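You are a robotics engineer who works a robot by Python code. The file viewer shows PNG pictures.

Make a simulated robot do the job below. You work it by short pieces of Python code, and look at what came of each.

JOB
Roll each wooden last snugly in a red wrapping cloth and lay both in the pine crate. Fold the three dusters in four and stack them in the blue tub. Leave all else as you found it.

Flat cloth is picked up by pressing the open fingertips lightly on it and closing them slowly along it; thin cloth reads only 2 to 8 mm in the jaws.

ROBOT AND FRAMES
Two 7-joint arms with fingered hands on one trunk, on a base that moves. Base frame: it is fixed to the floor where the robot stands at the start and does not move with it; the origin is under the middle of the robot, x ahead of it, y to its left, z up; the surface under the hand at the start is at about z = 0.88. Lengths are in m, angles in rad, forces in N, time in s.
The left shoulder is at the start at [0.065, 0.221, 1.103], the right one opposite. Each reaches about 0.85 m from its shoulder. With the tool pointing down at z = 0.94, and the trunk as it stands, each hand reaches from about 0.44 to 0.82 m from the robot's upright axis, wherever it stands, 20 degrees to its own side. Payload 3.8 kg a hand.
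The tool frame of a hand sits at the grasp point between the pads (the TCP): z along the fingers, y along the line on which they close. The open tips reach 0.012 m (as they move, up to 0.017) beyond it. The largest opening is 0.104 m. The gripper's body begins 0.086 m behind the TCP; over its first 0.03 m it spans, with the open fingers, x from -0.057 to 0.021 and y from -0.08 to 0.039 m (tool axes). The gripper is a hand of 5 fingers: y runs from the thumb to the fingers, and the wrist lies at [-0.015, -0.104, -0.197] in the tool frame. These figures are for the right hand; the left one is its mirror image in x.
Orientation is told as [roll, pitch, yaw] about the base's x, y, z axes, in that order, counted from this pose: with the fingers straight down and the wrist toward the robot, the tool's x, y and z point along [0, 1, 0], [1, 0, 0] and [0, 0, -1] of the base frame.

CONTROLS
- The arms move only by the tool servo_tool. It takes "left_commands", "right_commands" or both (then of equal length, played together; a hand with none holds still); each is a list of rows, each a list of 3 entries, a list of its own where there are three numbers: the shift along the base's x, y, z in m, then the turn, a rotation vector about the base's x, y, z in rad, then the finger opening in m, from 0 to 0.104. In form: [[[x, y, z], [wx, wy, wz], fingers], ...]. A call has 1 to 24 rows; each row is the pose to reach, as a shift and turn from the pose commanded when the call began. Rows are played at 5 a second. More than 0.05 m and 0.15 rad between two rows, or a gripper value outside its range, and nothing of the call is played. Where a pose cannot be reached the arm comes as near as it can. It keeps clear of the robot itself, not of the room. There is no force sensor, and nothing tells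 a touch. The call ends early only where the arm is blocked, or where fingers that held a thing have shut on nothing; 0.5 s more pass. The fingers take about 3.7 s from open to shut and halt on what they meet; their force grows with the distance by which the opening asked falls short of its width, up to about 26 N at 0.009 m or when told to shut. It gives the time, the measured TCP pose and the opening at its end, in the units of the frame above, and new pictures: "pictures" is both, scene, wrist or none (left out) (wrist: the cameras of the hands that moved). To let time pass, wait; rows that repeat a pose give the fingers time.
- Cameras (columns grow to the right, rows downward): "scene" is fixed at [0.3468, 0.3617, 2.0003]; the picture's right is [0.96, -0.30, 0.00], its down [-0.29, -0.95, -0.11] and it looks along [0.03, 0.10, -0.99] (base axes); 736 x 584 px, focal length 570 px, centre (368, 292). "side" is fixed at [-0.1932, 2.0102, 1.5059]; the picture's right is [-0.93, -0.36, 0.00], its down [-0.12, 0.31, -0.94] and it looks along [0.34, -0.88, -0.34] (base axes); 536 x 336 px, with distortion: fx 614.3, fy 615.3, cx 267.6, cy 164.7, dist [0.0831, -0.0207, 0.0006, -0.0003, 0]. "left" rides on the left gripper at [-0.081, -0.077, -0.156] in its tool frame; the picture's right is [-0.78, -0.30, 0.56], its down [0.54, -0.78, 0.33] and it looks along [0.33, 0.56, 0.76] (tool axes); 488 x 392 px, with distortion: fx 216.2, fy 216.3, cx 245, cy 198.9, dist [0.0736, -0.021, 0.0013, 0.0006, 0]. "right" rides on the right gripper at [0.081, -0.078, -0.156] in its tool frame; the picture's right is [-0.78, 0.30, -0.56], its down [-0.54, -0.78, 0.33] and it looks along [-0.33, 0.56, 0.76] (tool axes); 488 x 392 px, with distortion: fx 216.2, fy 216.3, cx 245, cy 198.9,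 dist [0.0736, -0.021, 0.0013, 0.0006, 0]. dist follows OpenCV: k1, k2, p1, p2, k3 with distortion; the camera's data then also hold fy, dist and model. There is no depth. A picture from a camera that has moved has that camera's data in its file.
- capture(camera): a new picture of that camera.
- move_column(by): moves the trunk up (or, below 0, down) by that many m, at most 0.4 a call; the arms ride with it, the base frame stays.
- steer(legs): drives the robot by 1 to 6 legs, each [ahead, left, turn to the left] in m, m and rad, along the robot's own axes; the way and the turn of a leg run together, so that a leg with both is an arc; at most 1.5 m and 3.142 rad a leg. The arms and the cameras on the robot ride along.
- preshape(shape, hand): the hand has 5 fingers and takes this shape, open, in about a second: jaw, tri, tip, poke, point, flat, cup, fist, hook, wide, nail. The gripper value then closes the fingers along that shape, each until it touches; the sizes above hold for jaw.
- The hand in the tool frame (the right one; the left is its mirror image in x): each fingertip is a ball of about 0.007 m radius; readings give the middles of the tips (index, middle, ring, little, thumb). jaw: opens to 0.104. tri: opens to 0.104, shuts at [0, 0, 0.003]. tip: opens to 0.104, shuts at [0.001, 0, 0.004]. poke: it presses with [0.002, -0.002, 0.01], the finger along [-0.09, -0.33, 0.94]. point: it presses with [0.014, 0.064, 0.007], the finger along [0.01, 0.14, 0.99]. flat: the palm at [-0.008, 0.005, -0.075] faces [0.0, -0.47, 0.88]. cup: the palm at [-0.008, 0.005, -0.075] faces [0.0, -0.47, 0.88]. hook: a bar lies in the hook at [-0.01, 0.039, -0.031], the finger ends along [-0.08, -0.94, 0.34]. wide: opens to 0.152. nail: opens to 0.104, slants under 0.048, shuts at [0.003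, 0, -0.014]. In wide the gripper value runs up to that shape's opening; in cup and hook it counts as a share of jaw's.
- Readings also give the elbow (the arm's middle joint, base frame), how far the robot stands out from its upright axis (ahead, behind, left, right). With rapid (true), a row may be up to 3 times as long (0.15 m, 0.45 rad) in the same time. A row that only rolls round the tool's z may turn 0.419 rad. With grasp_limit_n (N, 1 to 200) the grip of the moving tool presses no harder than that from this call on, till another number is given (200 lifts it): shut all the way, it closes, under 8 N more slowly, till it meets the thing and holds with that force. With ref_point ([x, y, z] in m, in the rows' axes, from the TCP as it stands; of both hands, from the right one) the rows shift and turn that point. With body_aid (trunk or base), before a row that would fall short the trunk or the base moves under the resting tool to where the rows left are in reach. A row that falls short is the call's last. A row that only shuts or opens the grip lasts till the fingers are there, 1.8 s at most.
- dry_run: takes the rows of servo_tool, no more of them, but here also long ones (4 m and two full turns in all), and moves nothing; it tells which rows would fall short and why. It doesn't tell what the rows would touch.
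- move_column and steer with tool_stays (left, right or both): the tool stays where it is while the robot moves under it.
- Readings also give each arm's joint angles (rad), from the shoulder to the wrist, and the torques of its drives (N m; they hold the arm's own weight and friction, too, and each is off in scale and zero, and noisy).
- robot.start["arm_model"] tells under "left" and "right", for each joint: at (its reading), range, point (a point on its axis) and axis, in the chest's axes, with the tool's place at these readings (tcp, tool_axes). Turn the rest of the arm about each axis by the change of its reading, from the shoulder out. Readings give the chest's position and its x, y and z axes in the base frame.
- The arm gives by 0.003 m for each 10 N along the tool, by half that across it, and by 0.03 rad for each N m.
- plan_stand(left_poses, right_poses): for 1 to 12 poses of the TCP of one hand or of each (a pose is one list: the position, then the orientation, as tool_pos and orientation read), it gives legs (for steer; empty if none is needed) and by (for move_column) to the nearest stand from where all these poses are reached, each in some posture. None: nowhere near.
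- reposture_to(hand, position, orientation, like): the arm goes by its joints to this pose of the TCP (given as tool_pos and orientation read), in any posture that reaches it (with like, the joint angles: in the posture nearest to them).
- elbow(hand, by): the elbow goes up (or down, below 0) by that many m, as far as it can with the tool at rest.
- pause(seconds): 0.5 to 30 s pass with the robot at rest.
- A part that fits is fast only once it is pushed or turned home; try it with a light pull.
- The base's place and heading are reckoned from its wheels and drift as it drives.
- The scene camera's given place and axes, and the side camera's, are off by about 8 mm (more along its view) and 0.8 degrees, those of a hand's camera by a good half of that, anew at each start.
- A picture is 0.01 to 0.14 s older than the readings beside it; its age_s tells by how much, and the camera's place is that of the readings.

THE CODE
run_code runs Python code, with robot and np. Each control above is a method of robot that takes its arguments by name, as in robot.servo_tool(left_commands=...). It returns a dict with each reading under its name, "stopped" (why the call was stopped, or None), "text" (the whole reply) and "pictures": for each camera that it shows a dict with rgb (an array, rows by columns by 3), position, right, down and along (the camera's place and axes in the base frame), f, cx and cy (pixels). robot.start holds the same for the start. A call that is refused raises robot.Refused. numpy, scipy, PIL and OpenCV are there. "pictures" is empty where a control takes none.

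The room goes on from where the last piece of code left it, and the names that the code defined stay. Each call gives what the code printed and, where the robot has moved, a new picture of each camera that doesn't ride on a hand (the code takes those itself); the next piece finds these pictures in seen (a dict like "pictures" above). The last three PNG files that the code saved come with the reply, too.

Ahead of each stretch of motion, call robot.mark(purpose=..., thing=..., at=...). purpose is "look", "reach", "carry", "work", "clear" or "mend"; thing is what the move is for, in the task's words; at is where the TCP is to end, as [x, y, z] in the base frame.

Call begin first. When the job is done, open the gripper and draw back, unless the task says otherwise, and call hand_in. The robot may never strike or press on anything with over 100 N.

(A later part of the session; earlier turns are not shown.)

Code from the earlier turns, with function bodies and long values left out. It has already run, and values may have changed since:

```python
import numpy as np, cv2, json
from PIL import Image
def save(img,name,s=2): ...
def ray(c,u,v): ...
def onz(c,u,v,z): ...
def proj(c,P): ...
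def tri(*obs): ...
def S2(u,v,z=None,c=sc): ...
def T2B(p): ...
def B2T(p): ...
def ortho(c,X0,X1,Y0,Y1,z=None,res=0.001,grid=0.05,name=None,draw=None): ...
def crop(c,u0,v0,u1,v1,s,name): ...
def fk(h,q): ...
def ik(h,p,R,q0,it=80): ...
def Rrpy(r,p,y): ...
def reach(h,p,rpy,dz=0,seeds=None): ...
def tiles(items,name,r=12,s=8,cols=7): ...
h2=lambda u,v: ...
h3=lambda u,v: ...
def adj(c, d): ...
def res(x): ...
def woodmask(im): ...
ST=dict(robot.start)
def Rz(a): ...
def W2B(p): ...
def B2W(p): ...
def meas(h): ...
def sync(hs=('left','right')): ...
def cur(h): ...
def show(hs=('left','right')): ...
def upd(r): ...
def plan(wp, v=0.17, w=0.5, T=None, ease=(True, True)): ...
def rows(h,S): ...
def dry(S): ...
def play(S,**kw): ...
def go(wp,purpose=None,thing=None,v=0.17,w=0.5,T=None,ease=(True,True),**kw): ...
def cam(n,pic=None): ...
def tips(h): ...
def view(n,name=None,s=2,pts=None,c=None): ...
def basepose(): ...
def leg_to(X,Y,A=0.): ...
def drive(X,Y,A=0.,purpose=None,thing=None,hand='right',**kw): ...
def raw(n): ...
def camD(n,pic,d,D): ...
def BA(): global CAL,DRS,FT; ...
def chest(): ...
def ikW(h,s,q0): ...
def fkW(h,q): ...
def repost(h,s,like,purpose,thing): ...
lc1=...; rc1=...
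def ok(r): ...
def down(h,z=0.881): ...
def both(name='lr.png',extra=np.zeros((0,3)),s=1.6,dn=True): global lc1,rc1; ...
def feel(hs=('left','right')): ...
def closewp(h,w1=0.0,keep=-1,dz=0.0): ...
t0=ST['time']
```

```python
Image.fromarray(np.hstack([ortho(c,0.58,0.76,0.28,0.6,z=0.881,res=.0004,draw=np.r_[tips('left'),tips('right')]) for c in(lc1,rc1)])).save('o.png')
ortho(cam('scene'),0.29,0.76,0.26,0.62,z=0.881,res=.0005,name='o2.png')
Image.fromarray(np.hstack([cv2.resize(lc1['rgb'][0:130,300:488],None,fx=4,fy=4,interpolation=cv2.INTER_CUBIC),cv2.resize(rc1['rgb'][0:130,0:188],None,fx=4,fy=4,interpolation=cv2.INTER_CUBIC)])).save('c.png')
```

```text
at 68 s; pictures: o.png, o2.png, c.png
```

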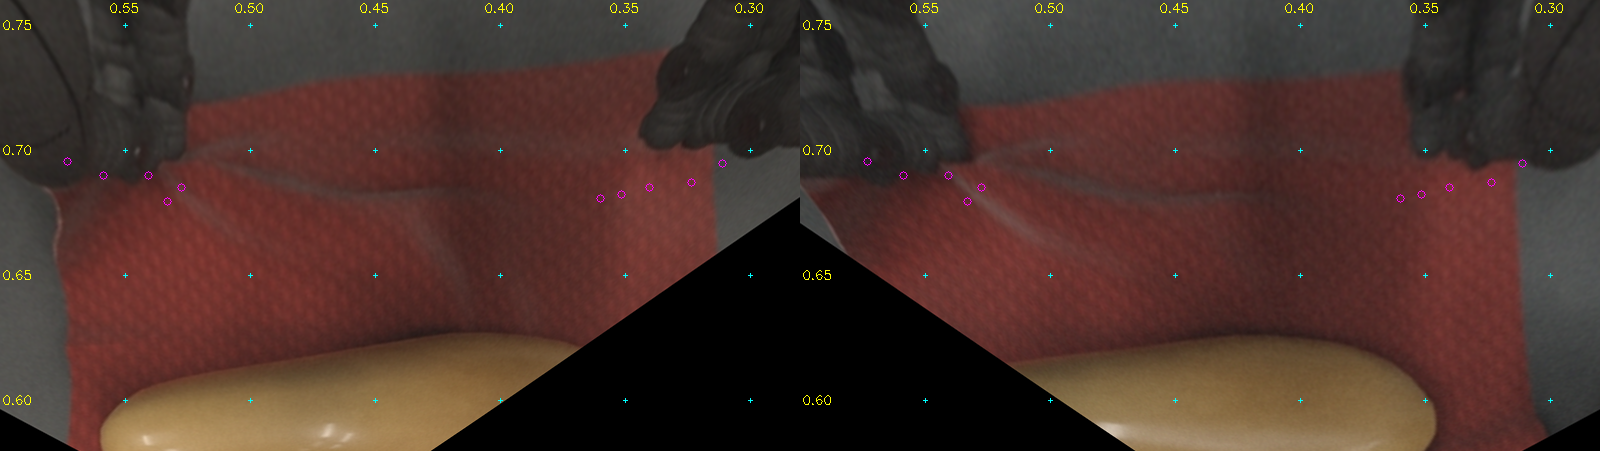

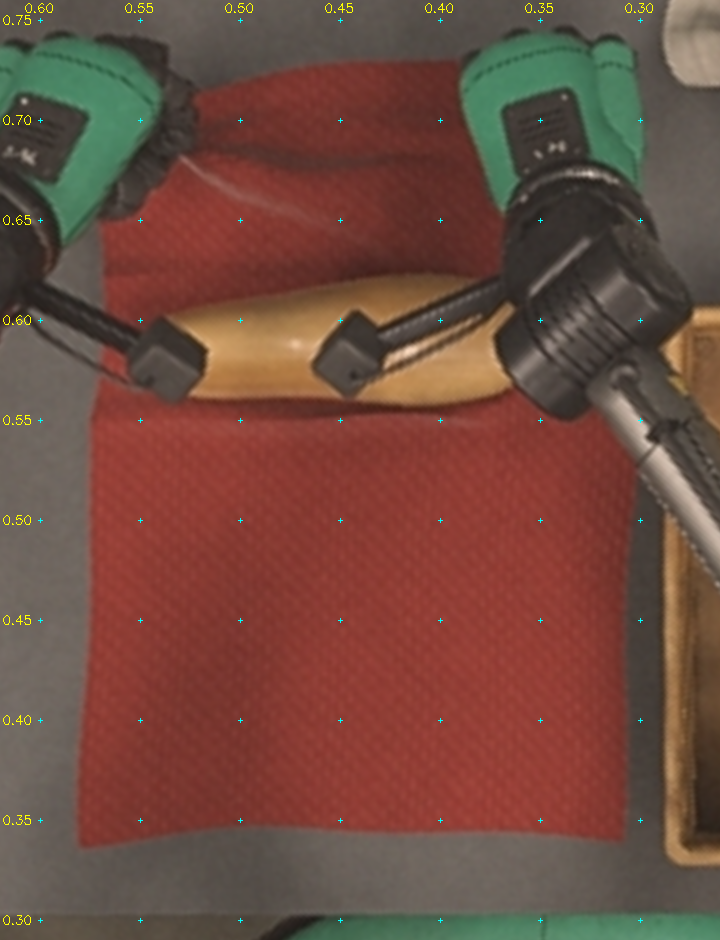

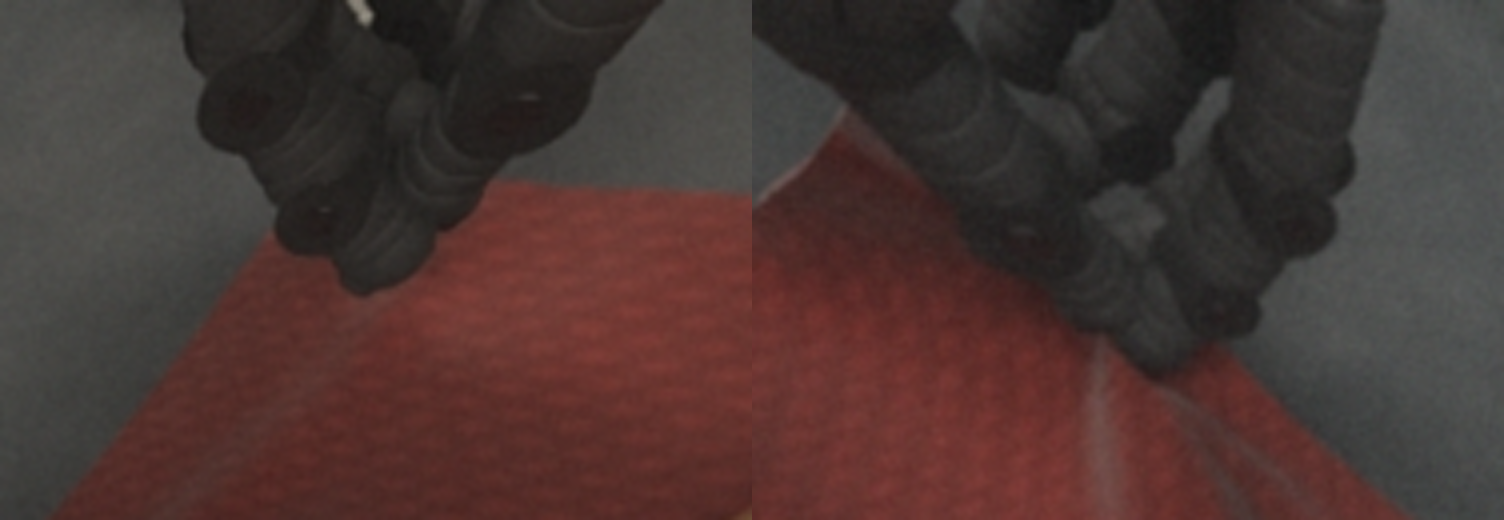

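```python
go({'right':[[0.692,0.352,0.907,0,-0.025,0.3,0.04],[0.692,0.352,0.899,0,-0.025,0.3,0.056],[0.692,0.352,0.8875]]},'mend','red wrapping cloth',T=[1.4,0.6,0.6])
feel(['right'])
def zoom(name='c.png'):
    global lc1,rc1
    lc1=cam('left');rc1=cam('right');f=lambda a:np.clip(cv2.resize(a,None,fx=4,fy=4,interpolation=cv2.INTER_CUBIC)*1.5,0,255).astype('u1')
    Image.fromarray(np.vstack([np.hstack([f(lc1['rgb'][0:130,300:488]),f(rc1['rgb'][0:130,0:188])]),np.hstack([f(rc1['rgb'][170:300,150:338]),f(lc1['rgb'][170:300,150:338])])])).save(name)
zoom('c0.png')
go({'right':[closewp('right',0.03,keep=-0.8)]},'work','red wrapping cloth',T=[1.2],ease=(False,False))
feel(['right']);zoom()
```

```text
right err mm [-1.6  0.6  3.7 -2.  -3.  -0.8] w 0.0545 tau [18.12, -1.0, 3.68, 1.32, -0.04, 0.63, -0.12] 
  tipz [0.8876 0.8877 0.8918 0.9045 0.887 ] tool tips [ 0.0061  0.0342  0.0045 -0.0112  0.035   0.0045 -0.0009 -0.0361  0.0032]
right err mm [-2.2  0.7  1.4  0.  -3.  -0.8] w 0.0294 tau [20.32, 0.28, 4.52, 0.47, -0.31, 0.99, -0.08] 
  tipz [0.8865 0.8874 0.889  0.901  0.8876] tool tips [ 0.0055  0.0171  0.0029 -0.011   0.0234  0.0022  0.0003 -0.0125  0.001 ]
at 73 s; pictures: scene, side, c0.png, c.png
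```

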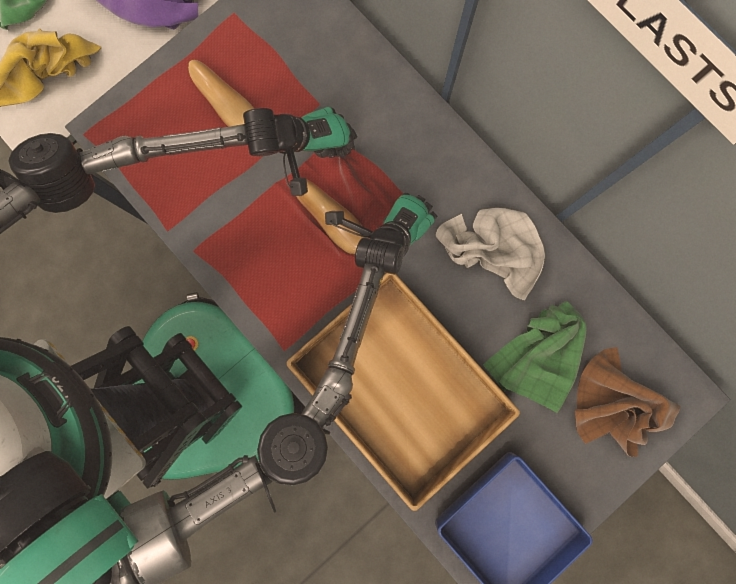

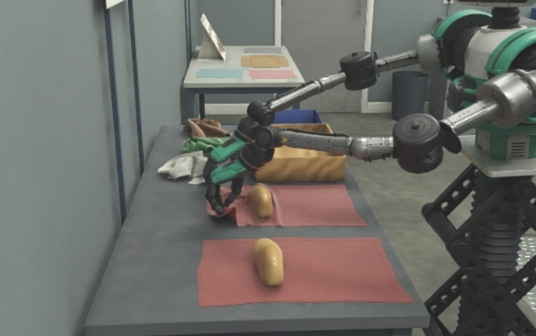

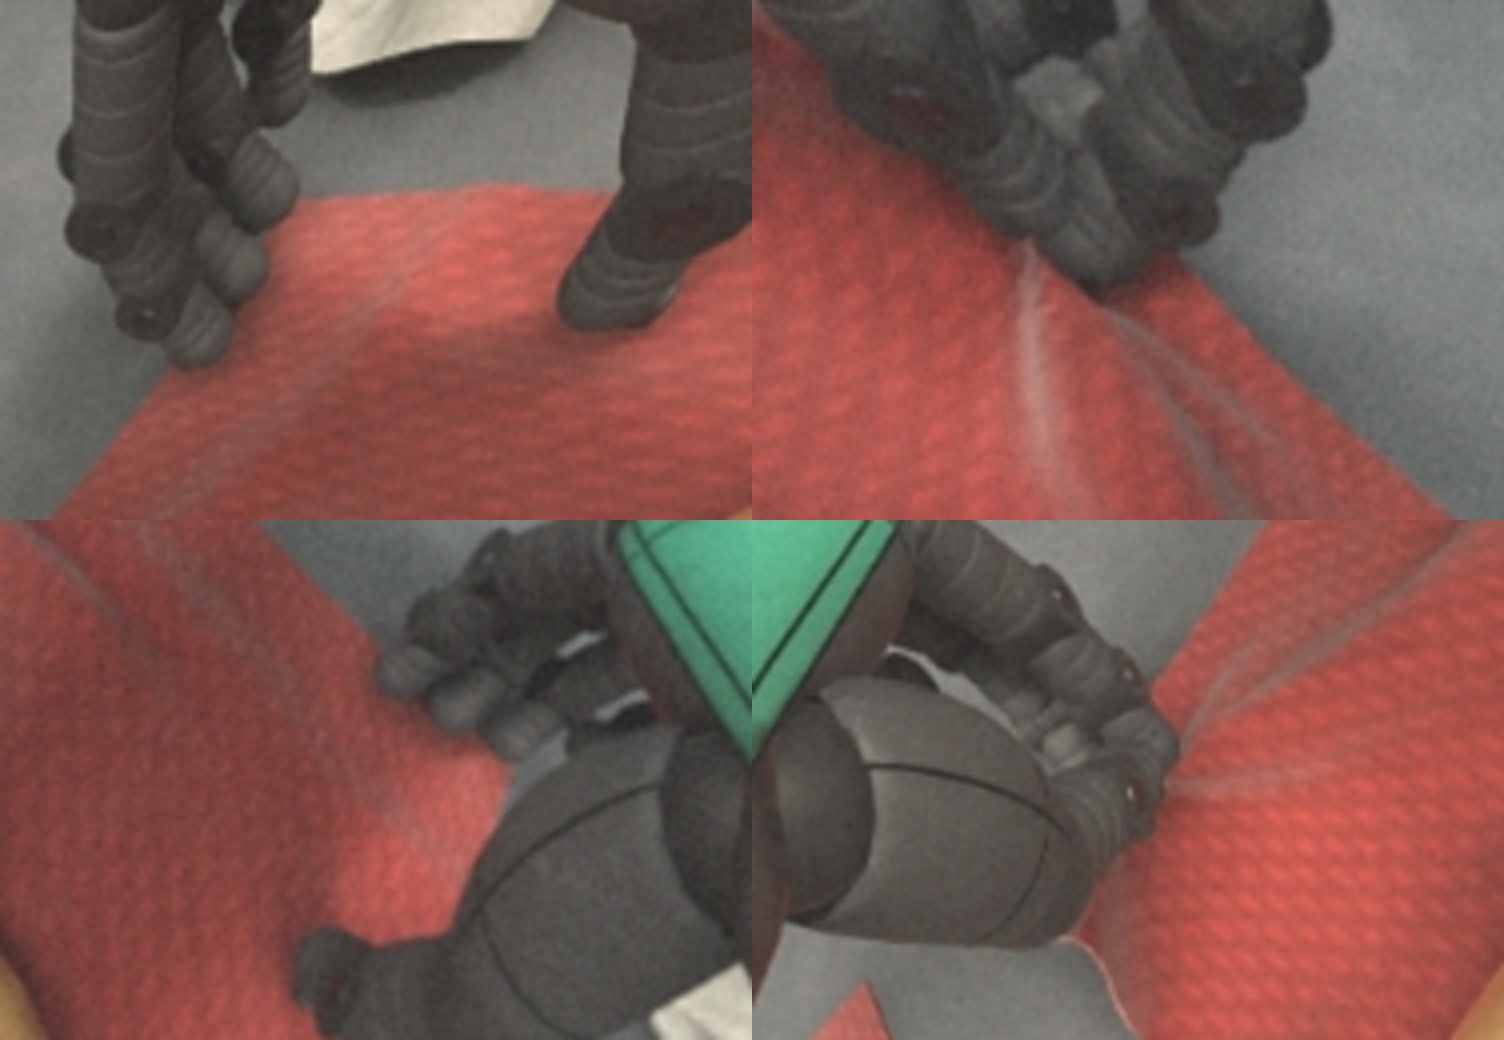

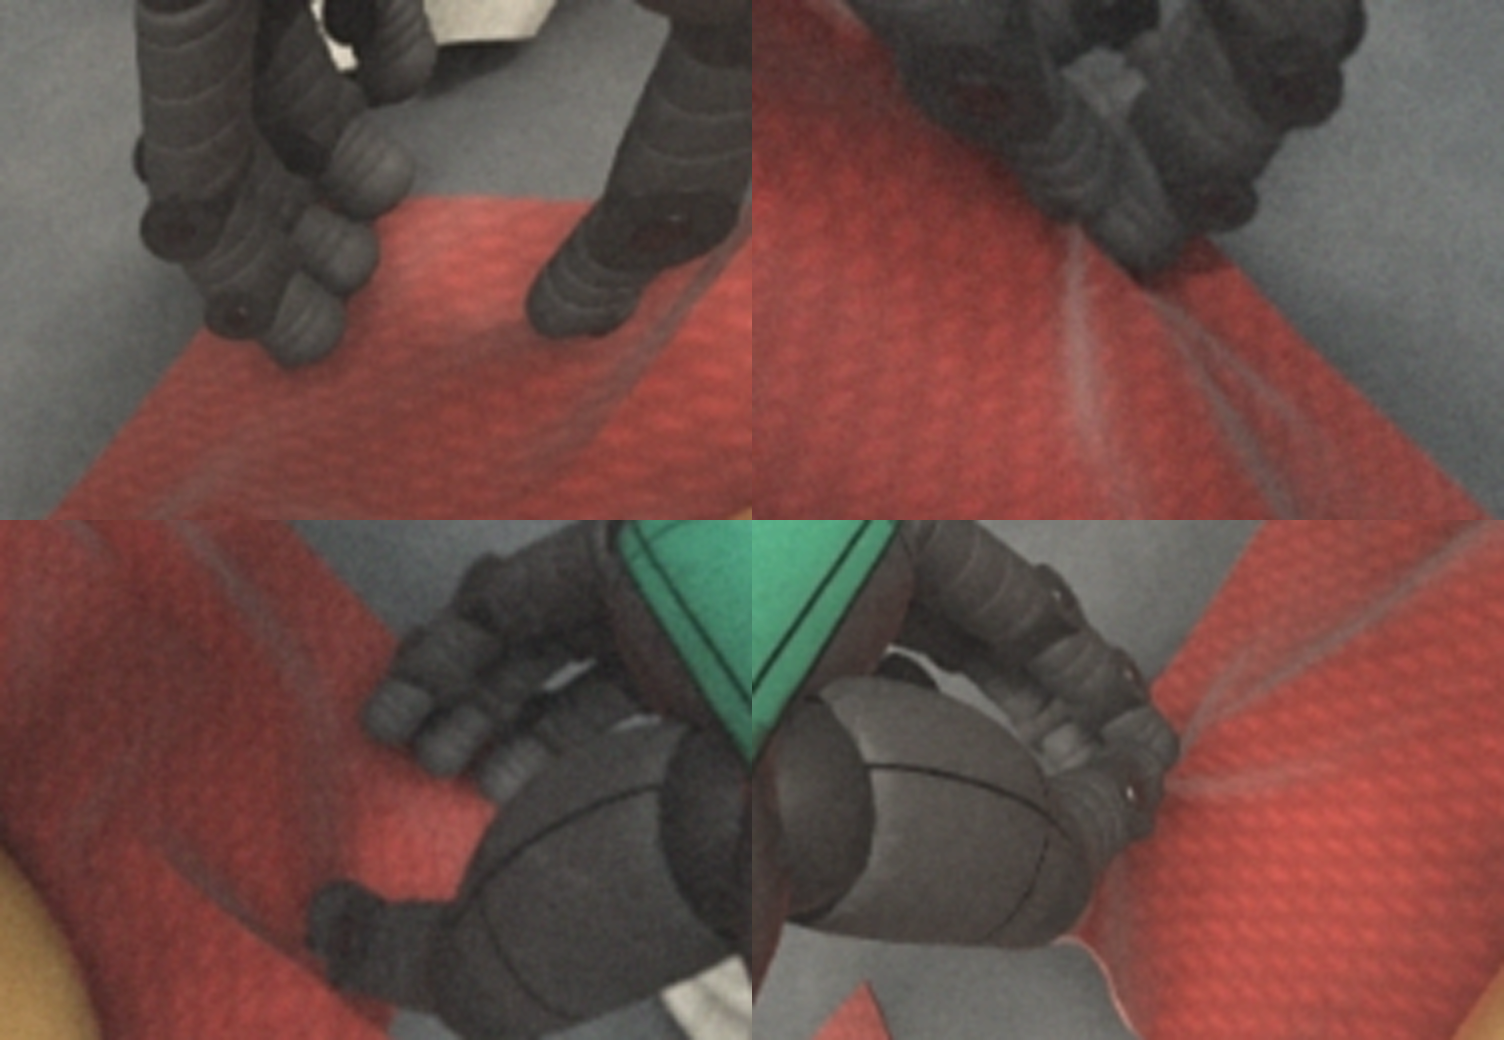

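```python
go({'right':[[0.684,None,0.899,0,-0.02,0.3,0.03],[0.688,0.352,0.9,0,-0.02,0.3,0.064],[0.688,0.352,0.8845]]},'mend','red wrapping cloth',T=[0.4,1.2,0.6])
feel(['right']);zoom('c0.png')
go({'right':[closewp('right',0.034,keep=-0.5,dz=-0.001)]},'work','red wrapping cloth',T=[1.8],ease=(False,False))
feel(['right']);zoom()
```

```text
right err mm [-1.1  1.1  6.5  2.   3.  -0.8] w 0.0645 tau [15.04, -0.29, 2.38, 1.17, -0.12, 0.16, -0.15] 
  tipz [0.8877 0.8875 0.8912 0.9028 0.8877] tool tips [ 0.0058  0.0392  0.004  -0.011   0.0392  0.0041 -0.0008 -0.0391  0.0026]
right err mm [-1.4  2.4  6.9  4.  -1.  -0.8] w 0.0319 tau [15.34, 0.29, 2.17, 0.19, -0.21, 0.01, -0.24] 
  tipz [0.8872 0.8875 0.8902 0.9028 0.8878] tool tips [ 0.0056  0.0237  0.0037 -0.011   0.0237  0.0034 -0.0002 -0.0221  0.0021]
at 81 s; pictures: scene, side, c0.png, c.png
```

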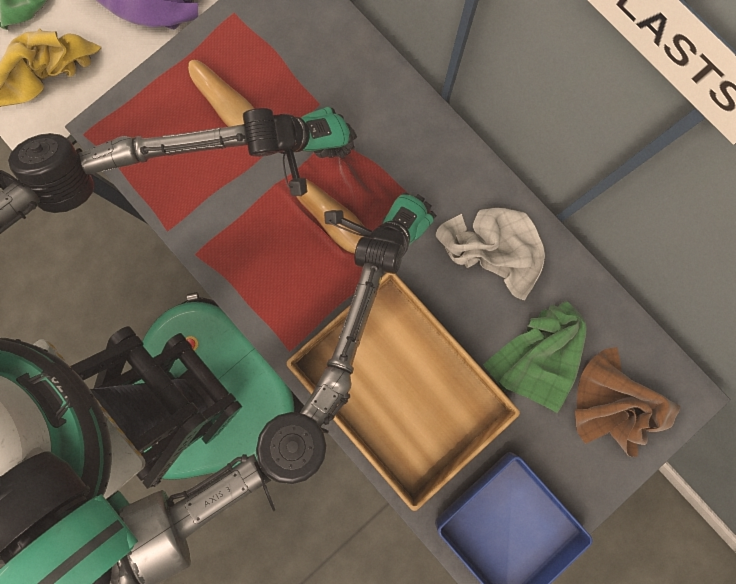

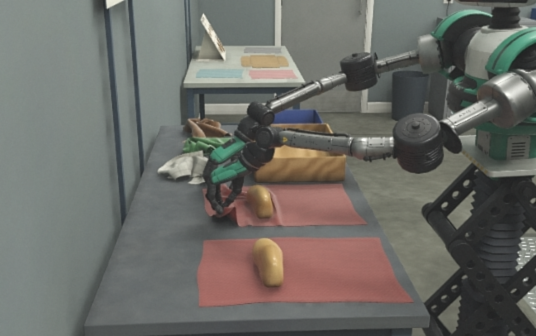

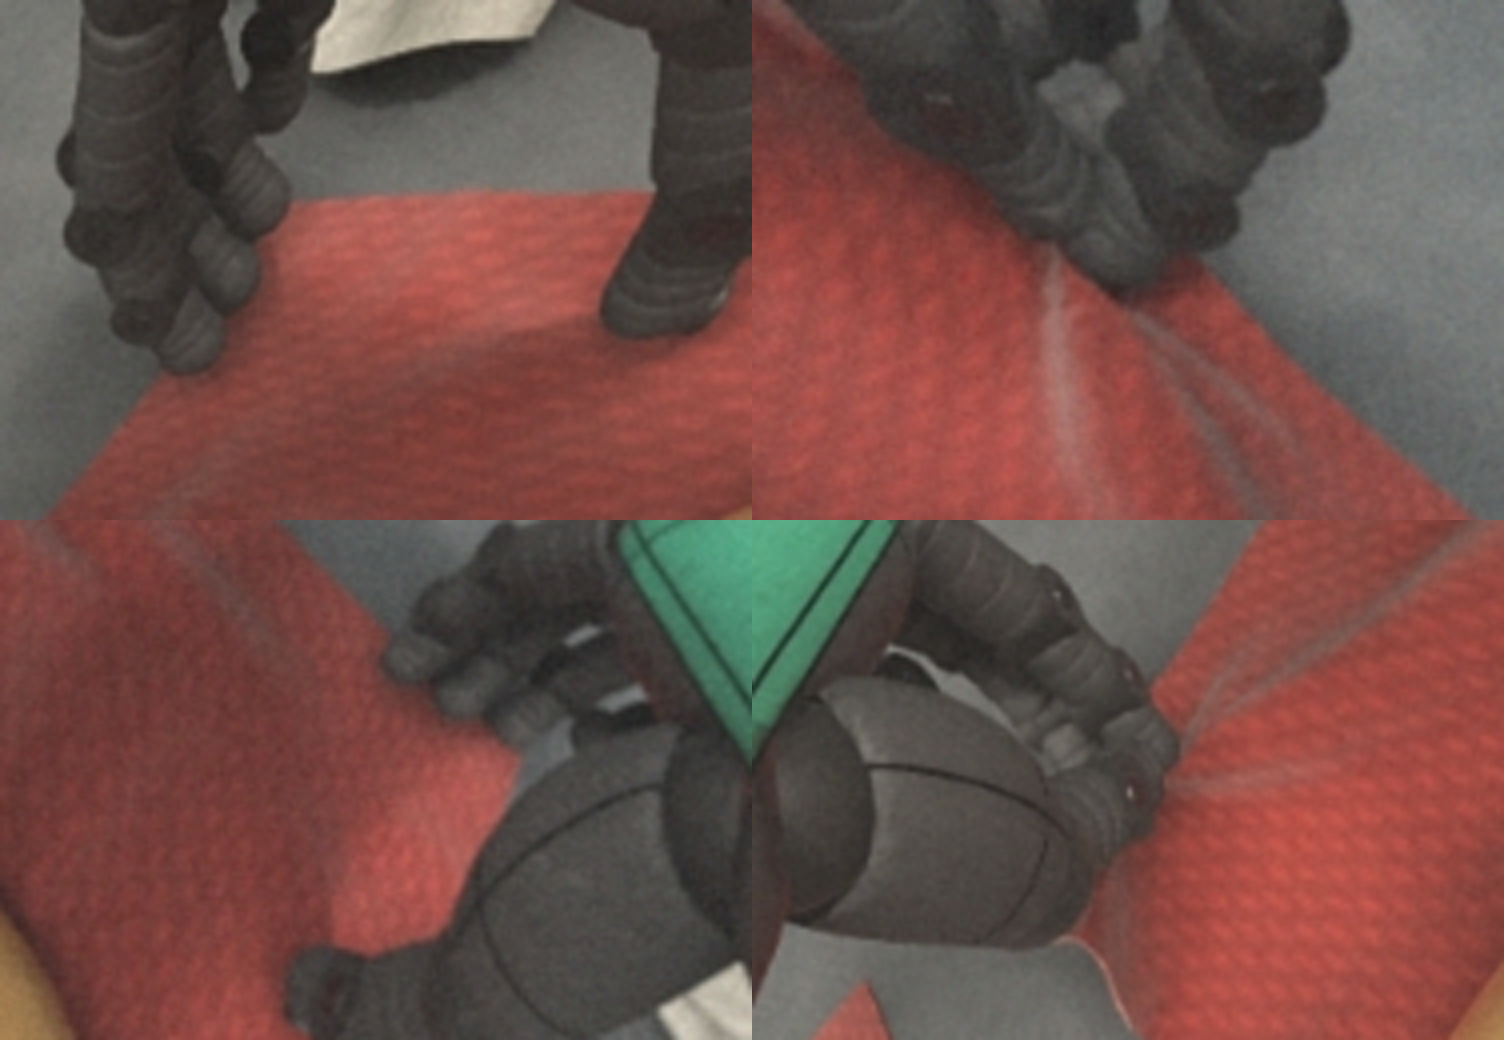

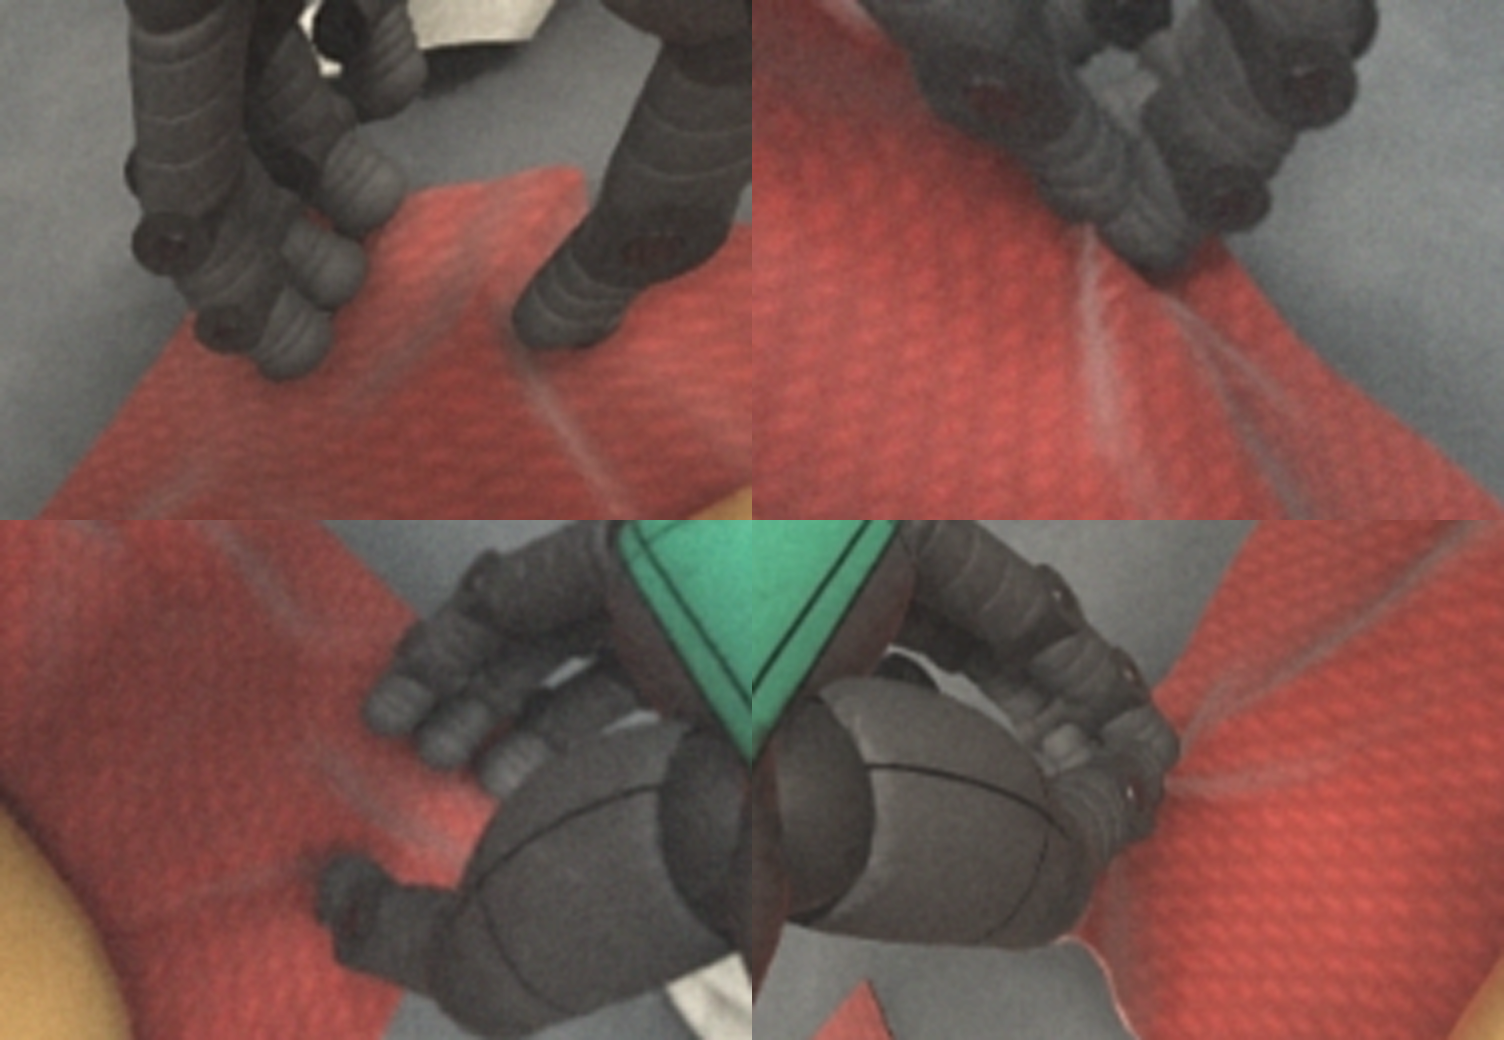

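```python
go({'right':[closewp('right',0.0,keep=-0.3,dz=0.0)]},'work','red wrapping cloth',T=[2.0],ease=(False,False))
feel(['right']);zoom('c0.png')
go({'right':[[0.676,None,0.912]]},'work','red wrapping cloth',T=[0.8])
feel();zoom()
```

```text
right err mm [-0.2  1.7  5.2  4.  -8.  -0.8] w 0.007 tau [16.18, -0.12, 2.46, 1.13, -0.1, 0.19, -0.2] 
  tipz [0.8862 0.8863 0.8888 0.9008 0.8885] tool tips [ 0.0059  0.0102  0.0028 -0.0111  0.0081  0.0026  0.0003 -0.0019  0.0001]
left err mm [-0.5  1.1  0.3  2.  -1.   2.2] w 0.0046 tau [19.49, -0.27, 5.89, 3.43, -0.21, 0.72, 0.06] 
  tipz [0.9122 0.9125 0.9157 0.9282 0.9172] tool tips [-0.0038  0.009   0.0036  0.0101  0.0097  0.0034 -0.0004  0.0024 -0.0018]
right err mm [-1.2  0.5  1.7  0.  -2.  -0.8] w 0.0062 tau [21.03, -0.1, 6.08, 0.69, -0.24, 0.81, -0.11] 
  tipz [0.9104 0.9116 0.9138 0.9259 0.9136] tool tips [ 0.0045  0.0117  0.0036 -0.0109  0.0072  0.0023  0.0003 -0.0019  0.0001]
at 87 s; pictures: scene, side, c0.png, c.png
```

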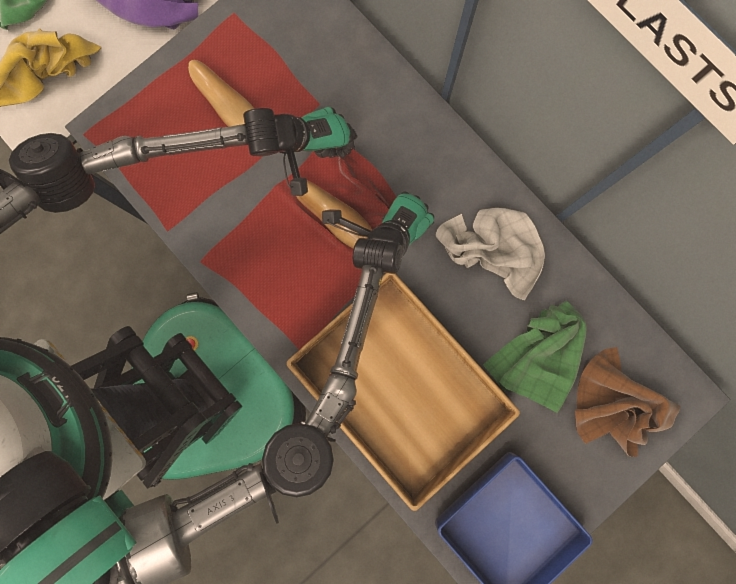

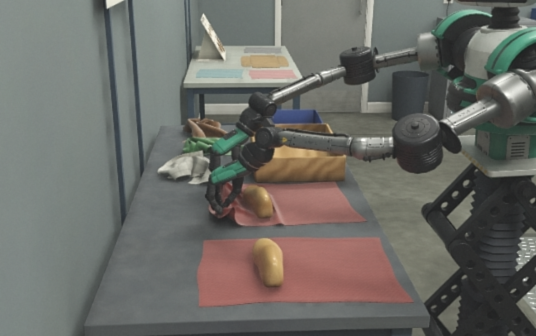

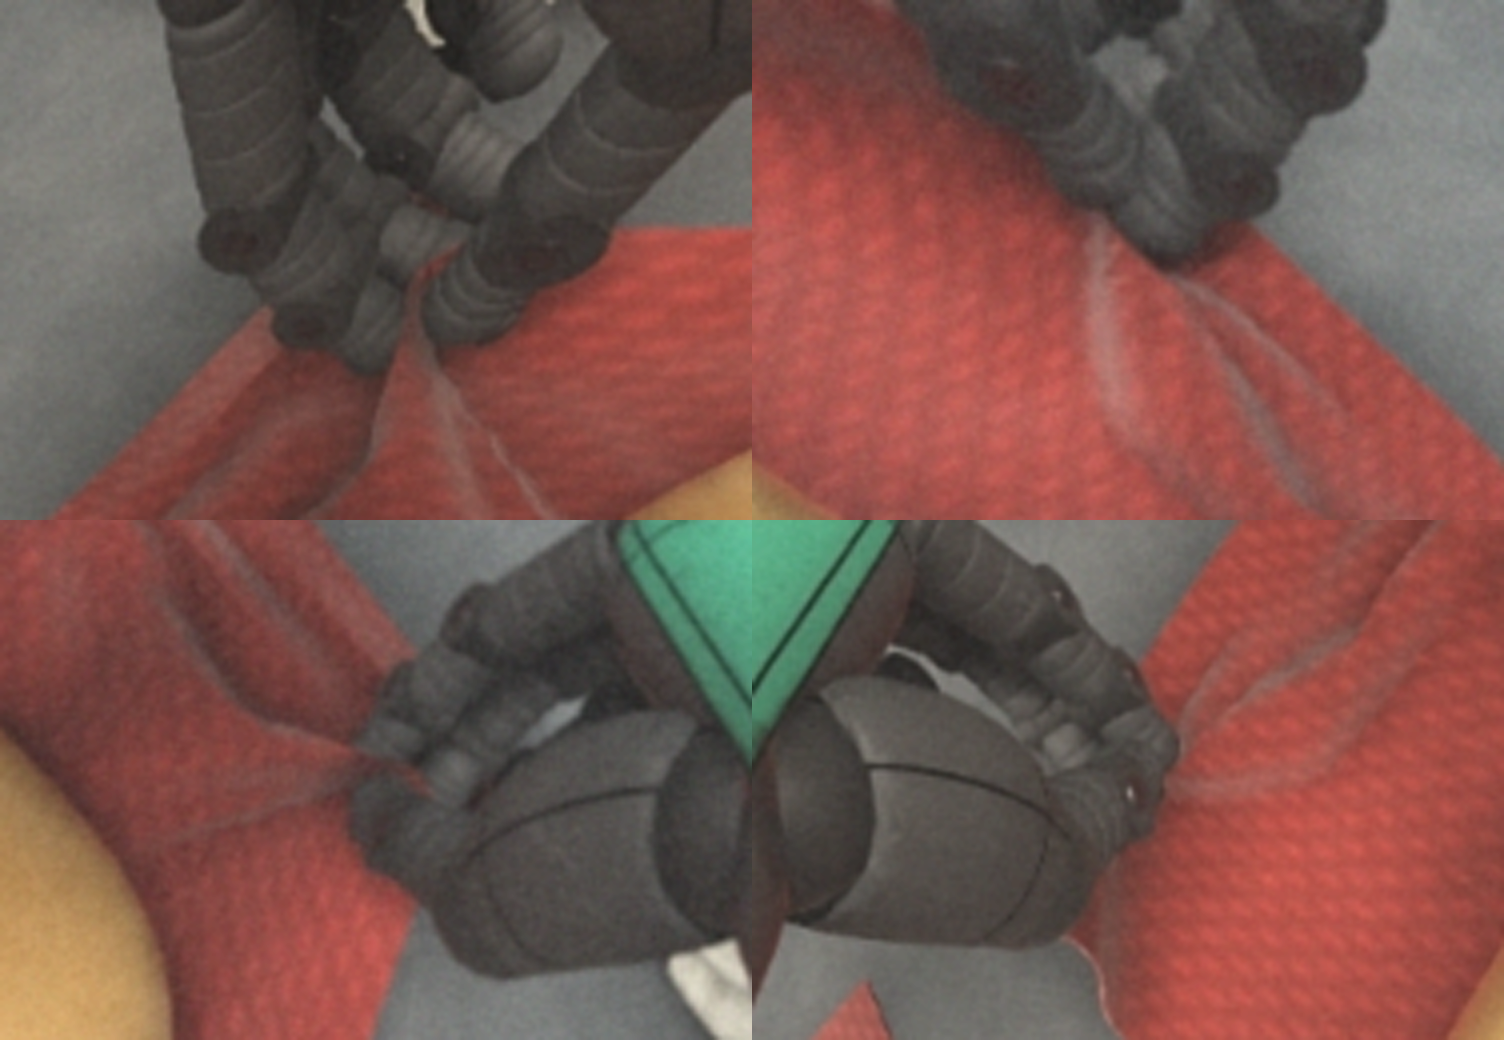

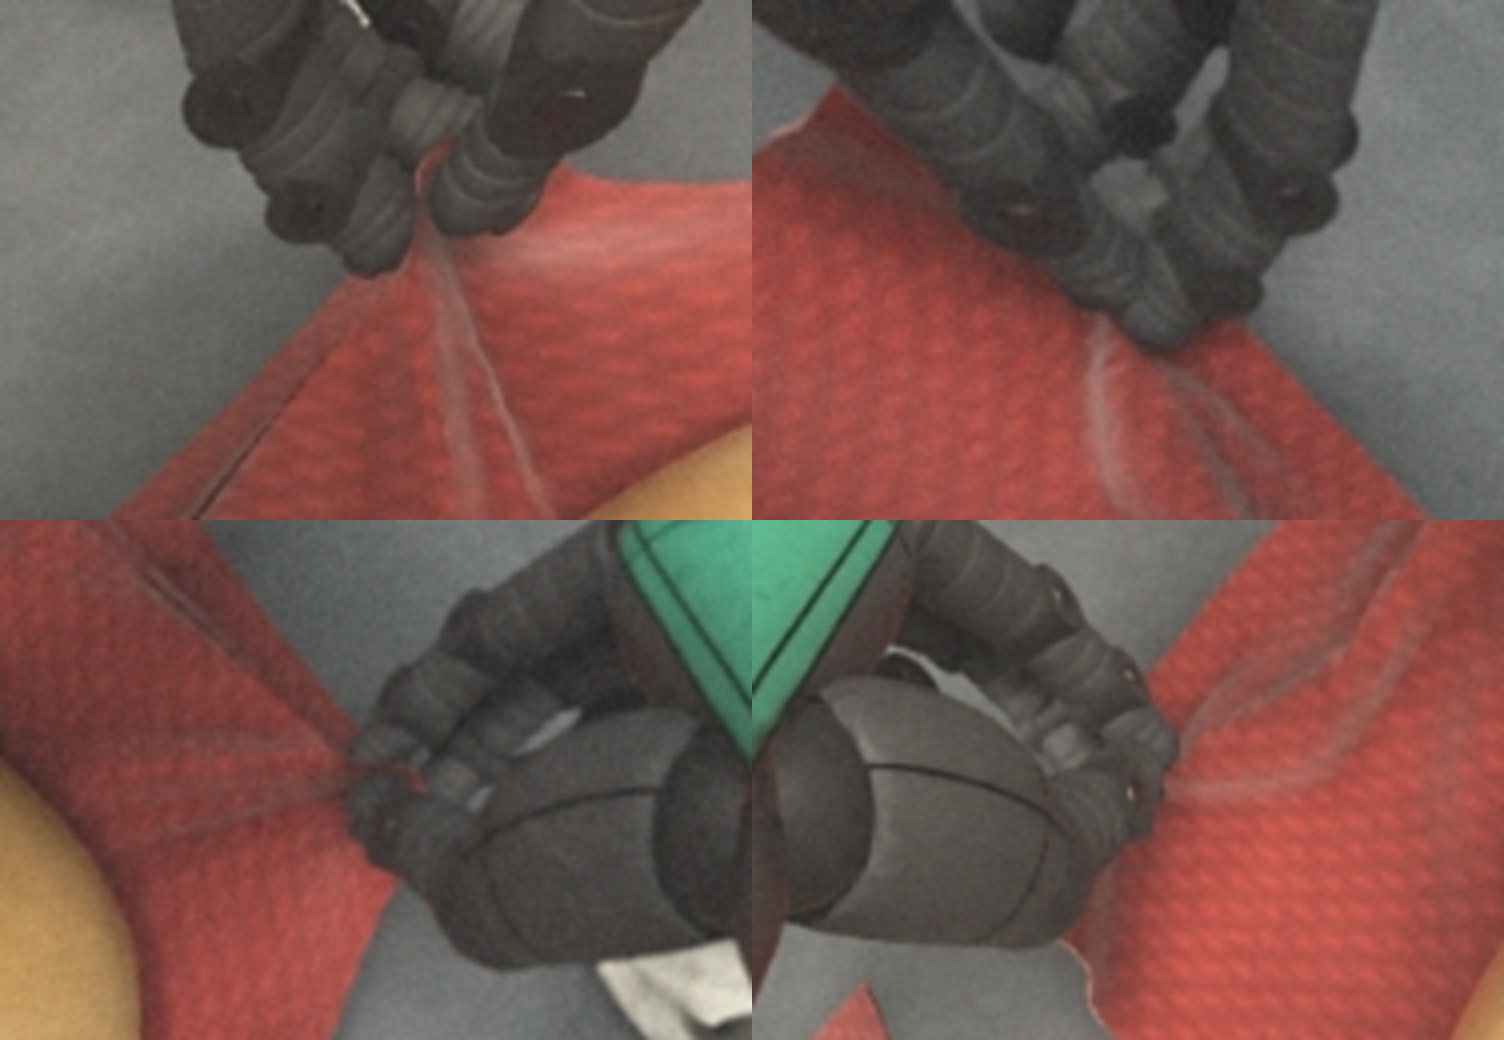

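```python
both(dn=False);ortho(cam('scene'),0.29,0.76,0.24,0.62,z=0.89,res=.0005,name='o2.png',draw=[meas('left'),meas('right')]);crop(cam('side'),185,160,375,240,7,'c.png')
```

```text
at 87 s; pictures: lr.png, o2.png, c.png
```

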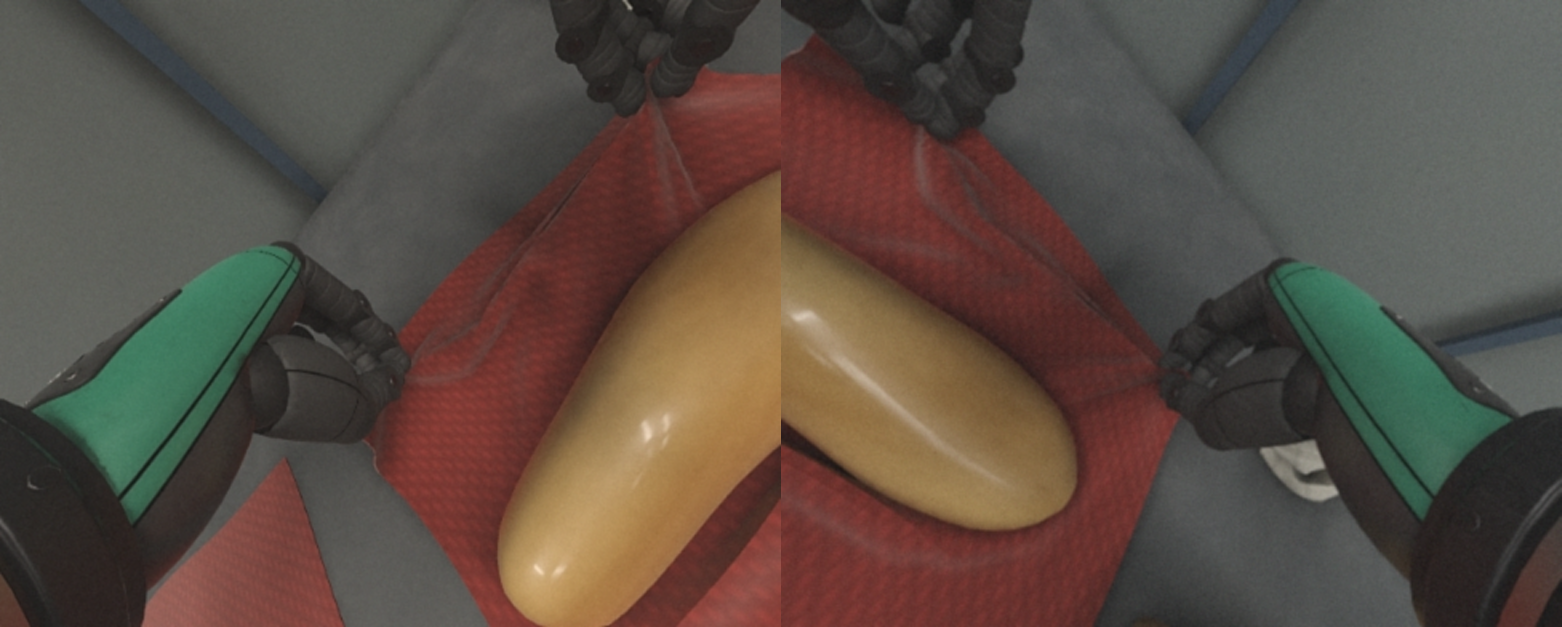

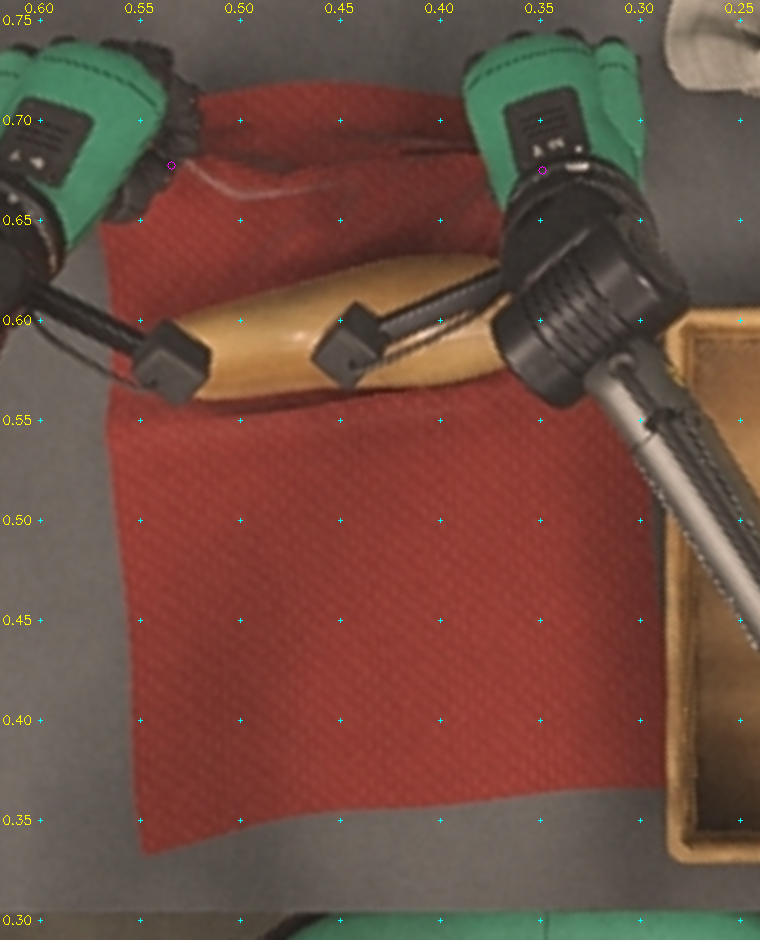

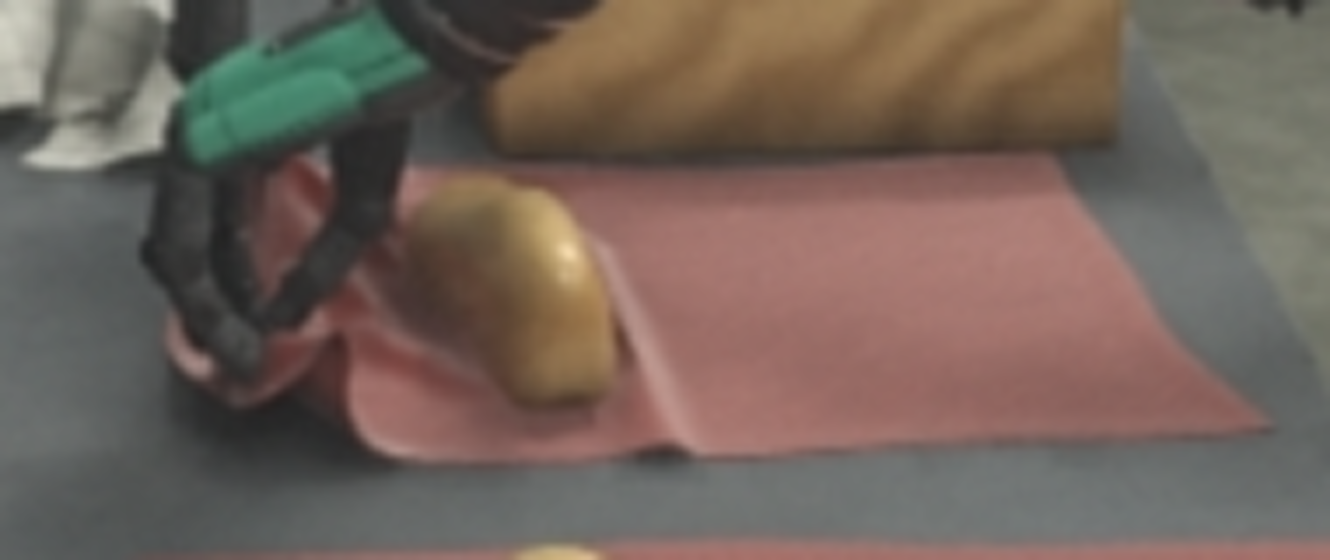

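```python
def look3(X0=0.29,X1=0.76,Y0=0.24,Y1=0.62,z=0.90,box=(185,140,375,240)):
    both(dn=False);ortho(cam('scene'),X0,X1,Y0,Y1,z=z,res=.0006,name='o2.png',draw=[meas('left'),meas('right')]);crop(cam('side'),*box,6,'c.png')
    print(ST['time'],ST['left_width'],ST['right_width'])
go({'left':[[0.655,0.534,0.95,0,-0.1,-0.3],[0.615,0.535,0.975,0,-0.2,-0.3]],'right':[[0.66,0.35,0.938,0,-0.1,0.3],[0.625,0.352,0.958,0,-0.2,0.3]]},'work','wooden last',v=0.06)
look3()
```

```text
89.2 0.0046 0.0016
at 90 s; pictures: scene, side, lr.png, o2.png, c.png
```

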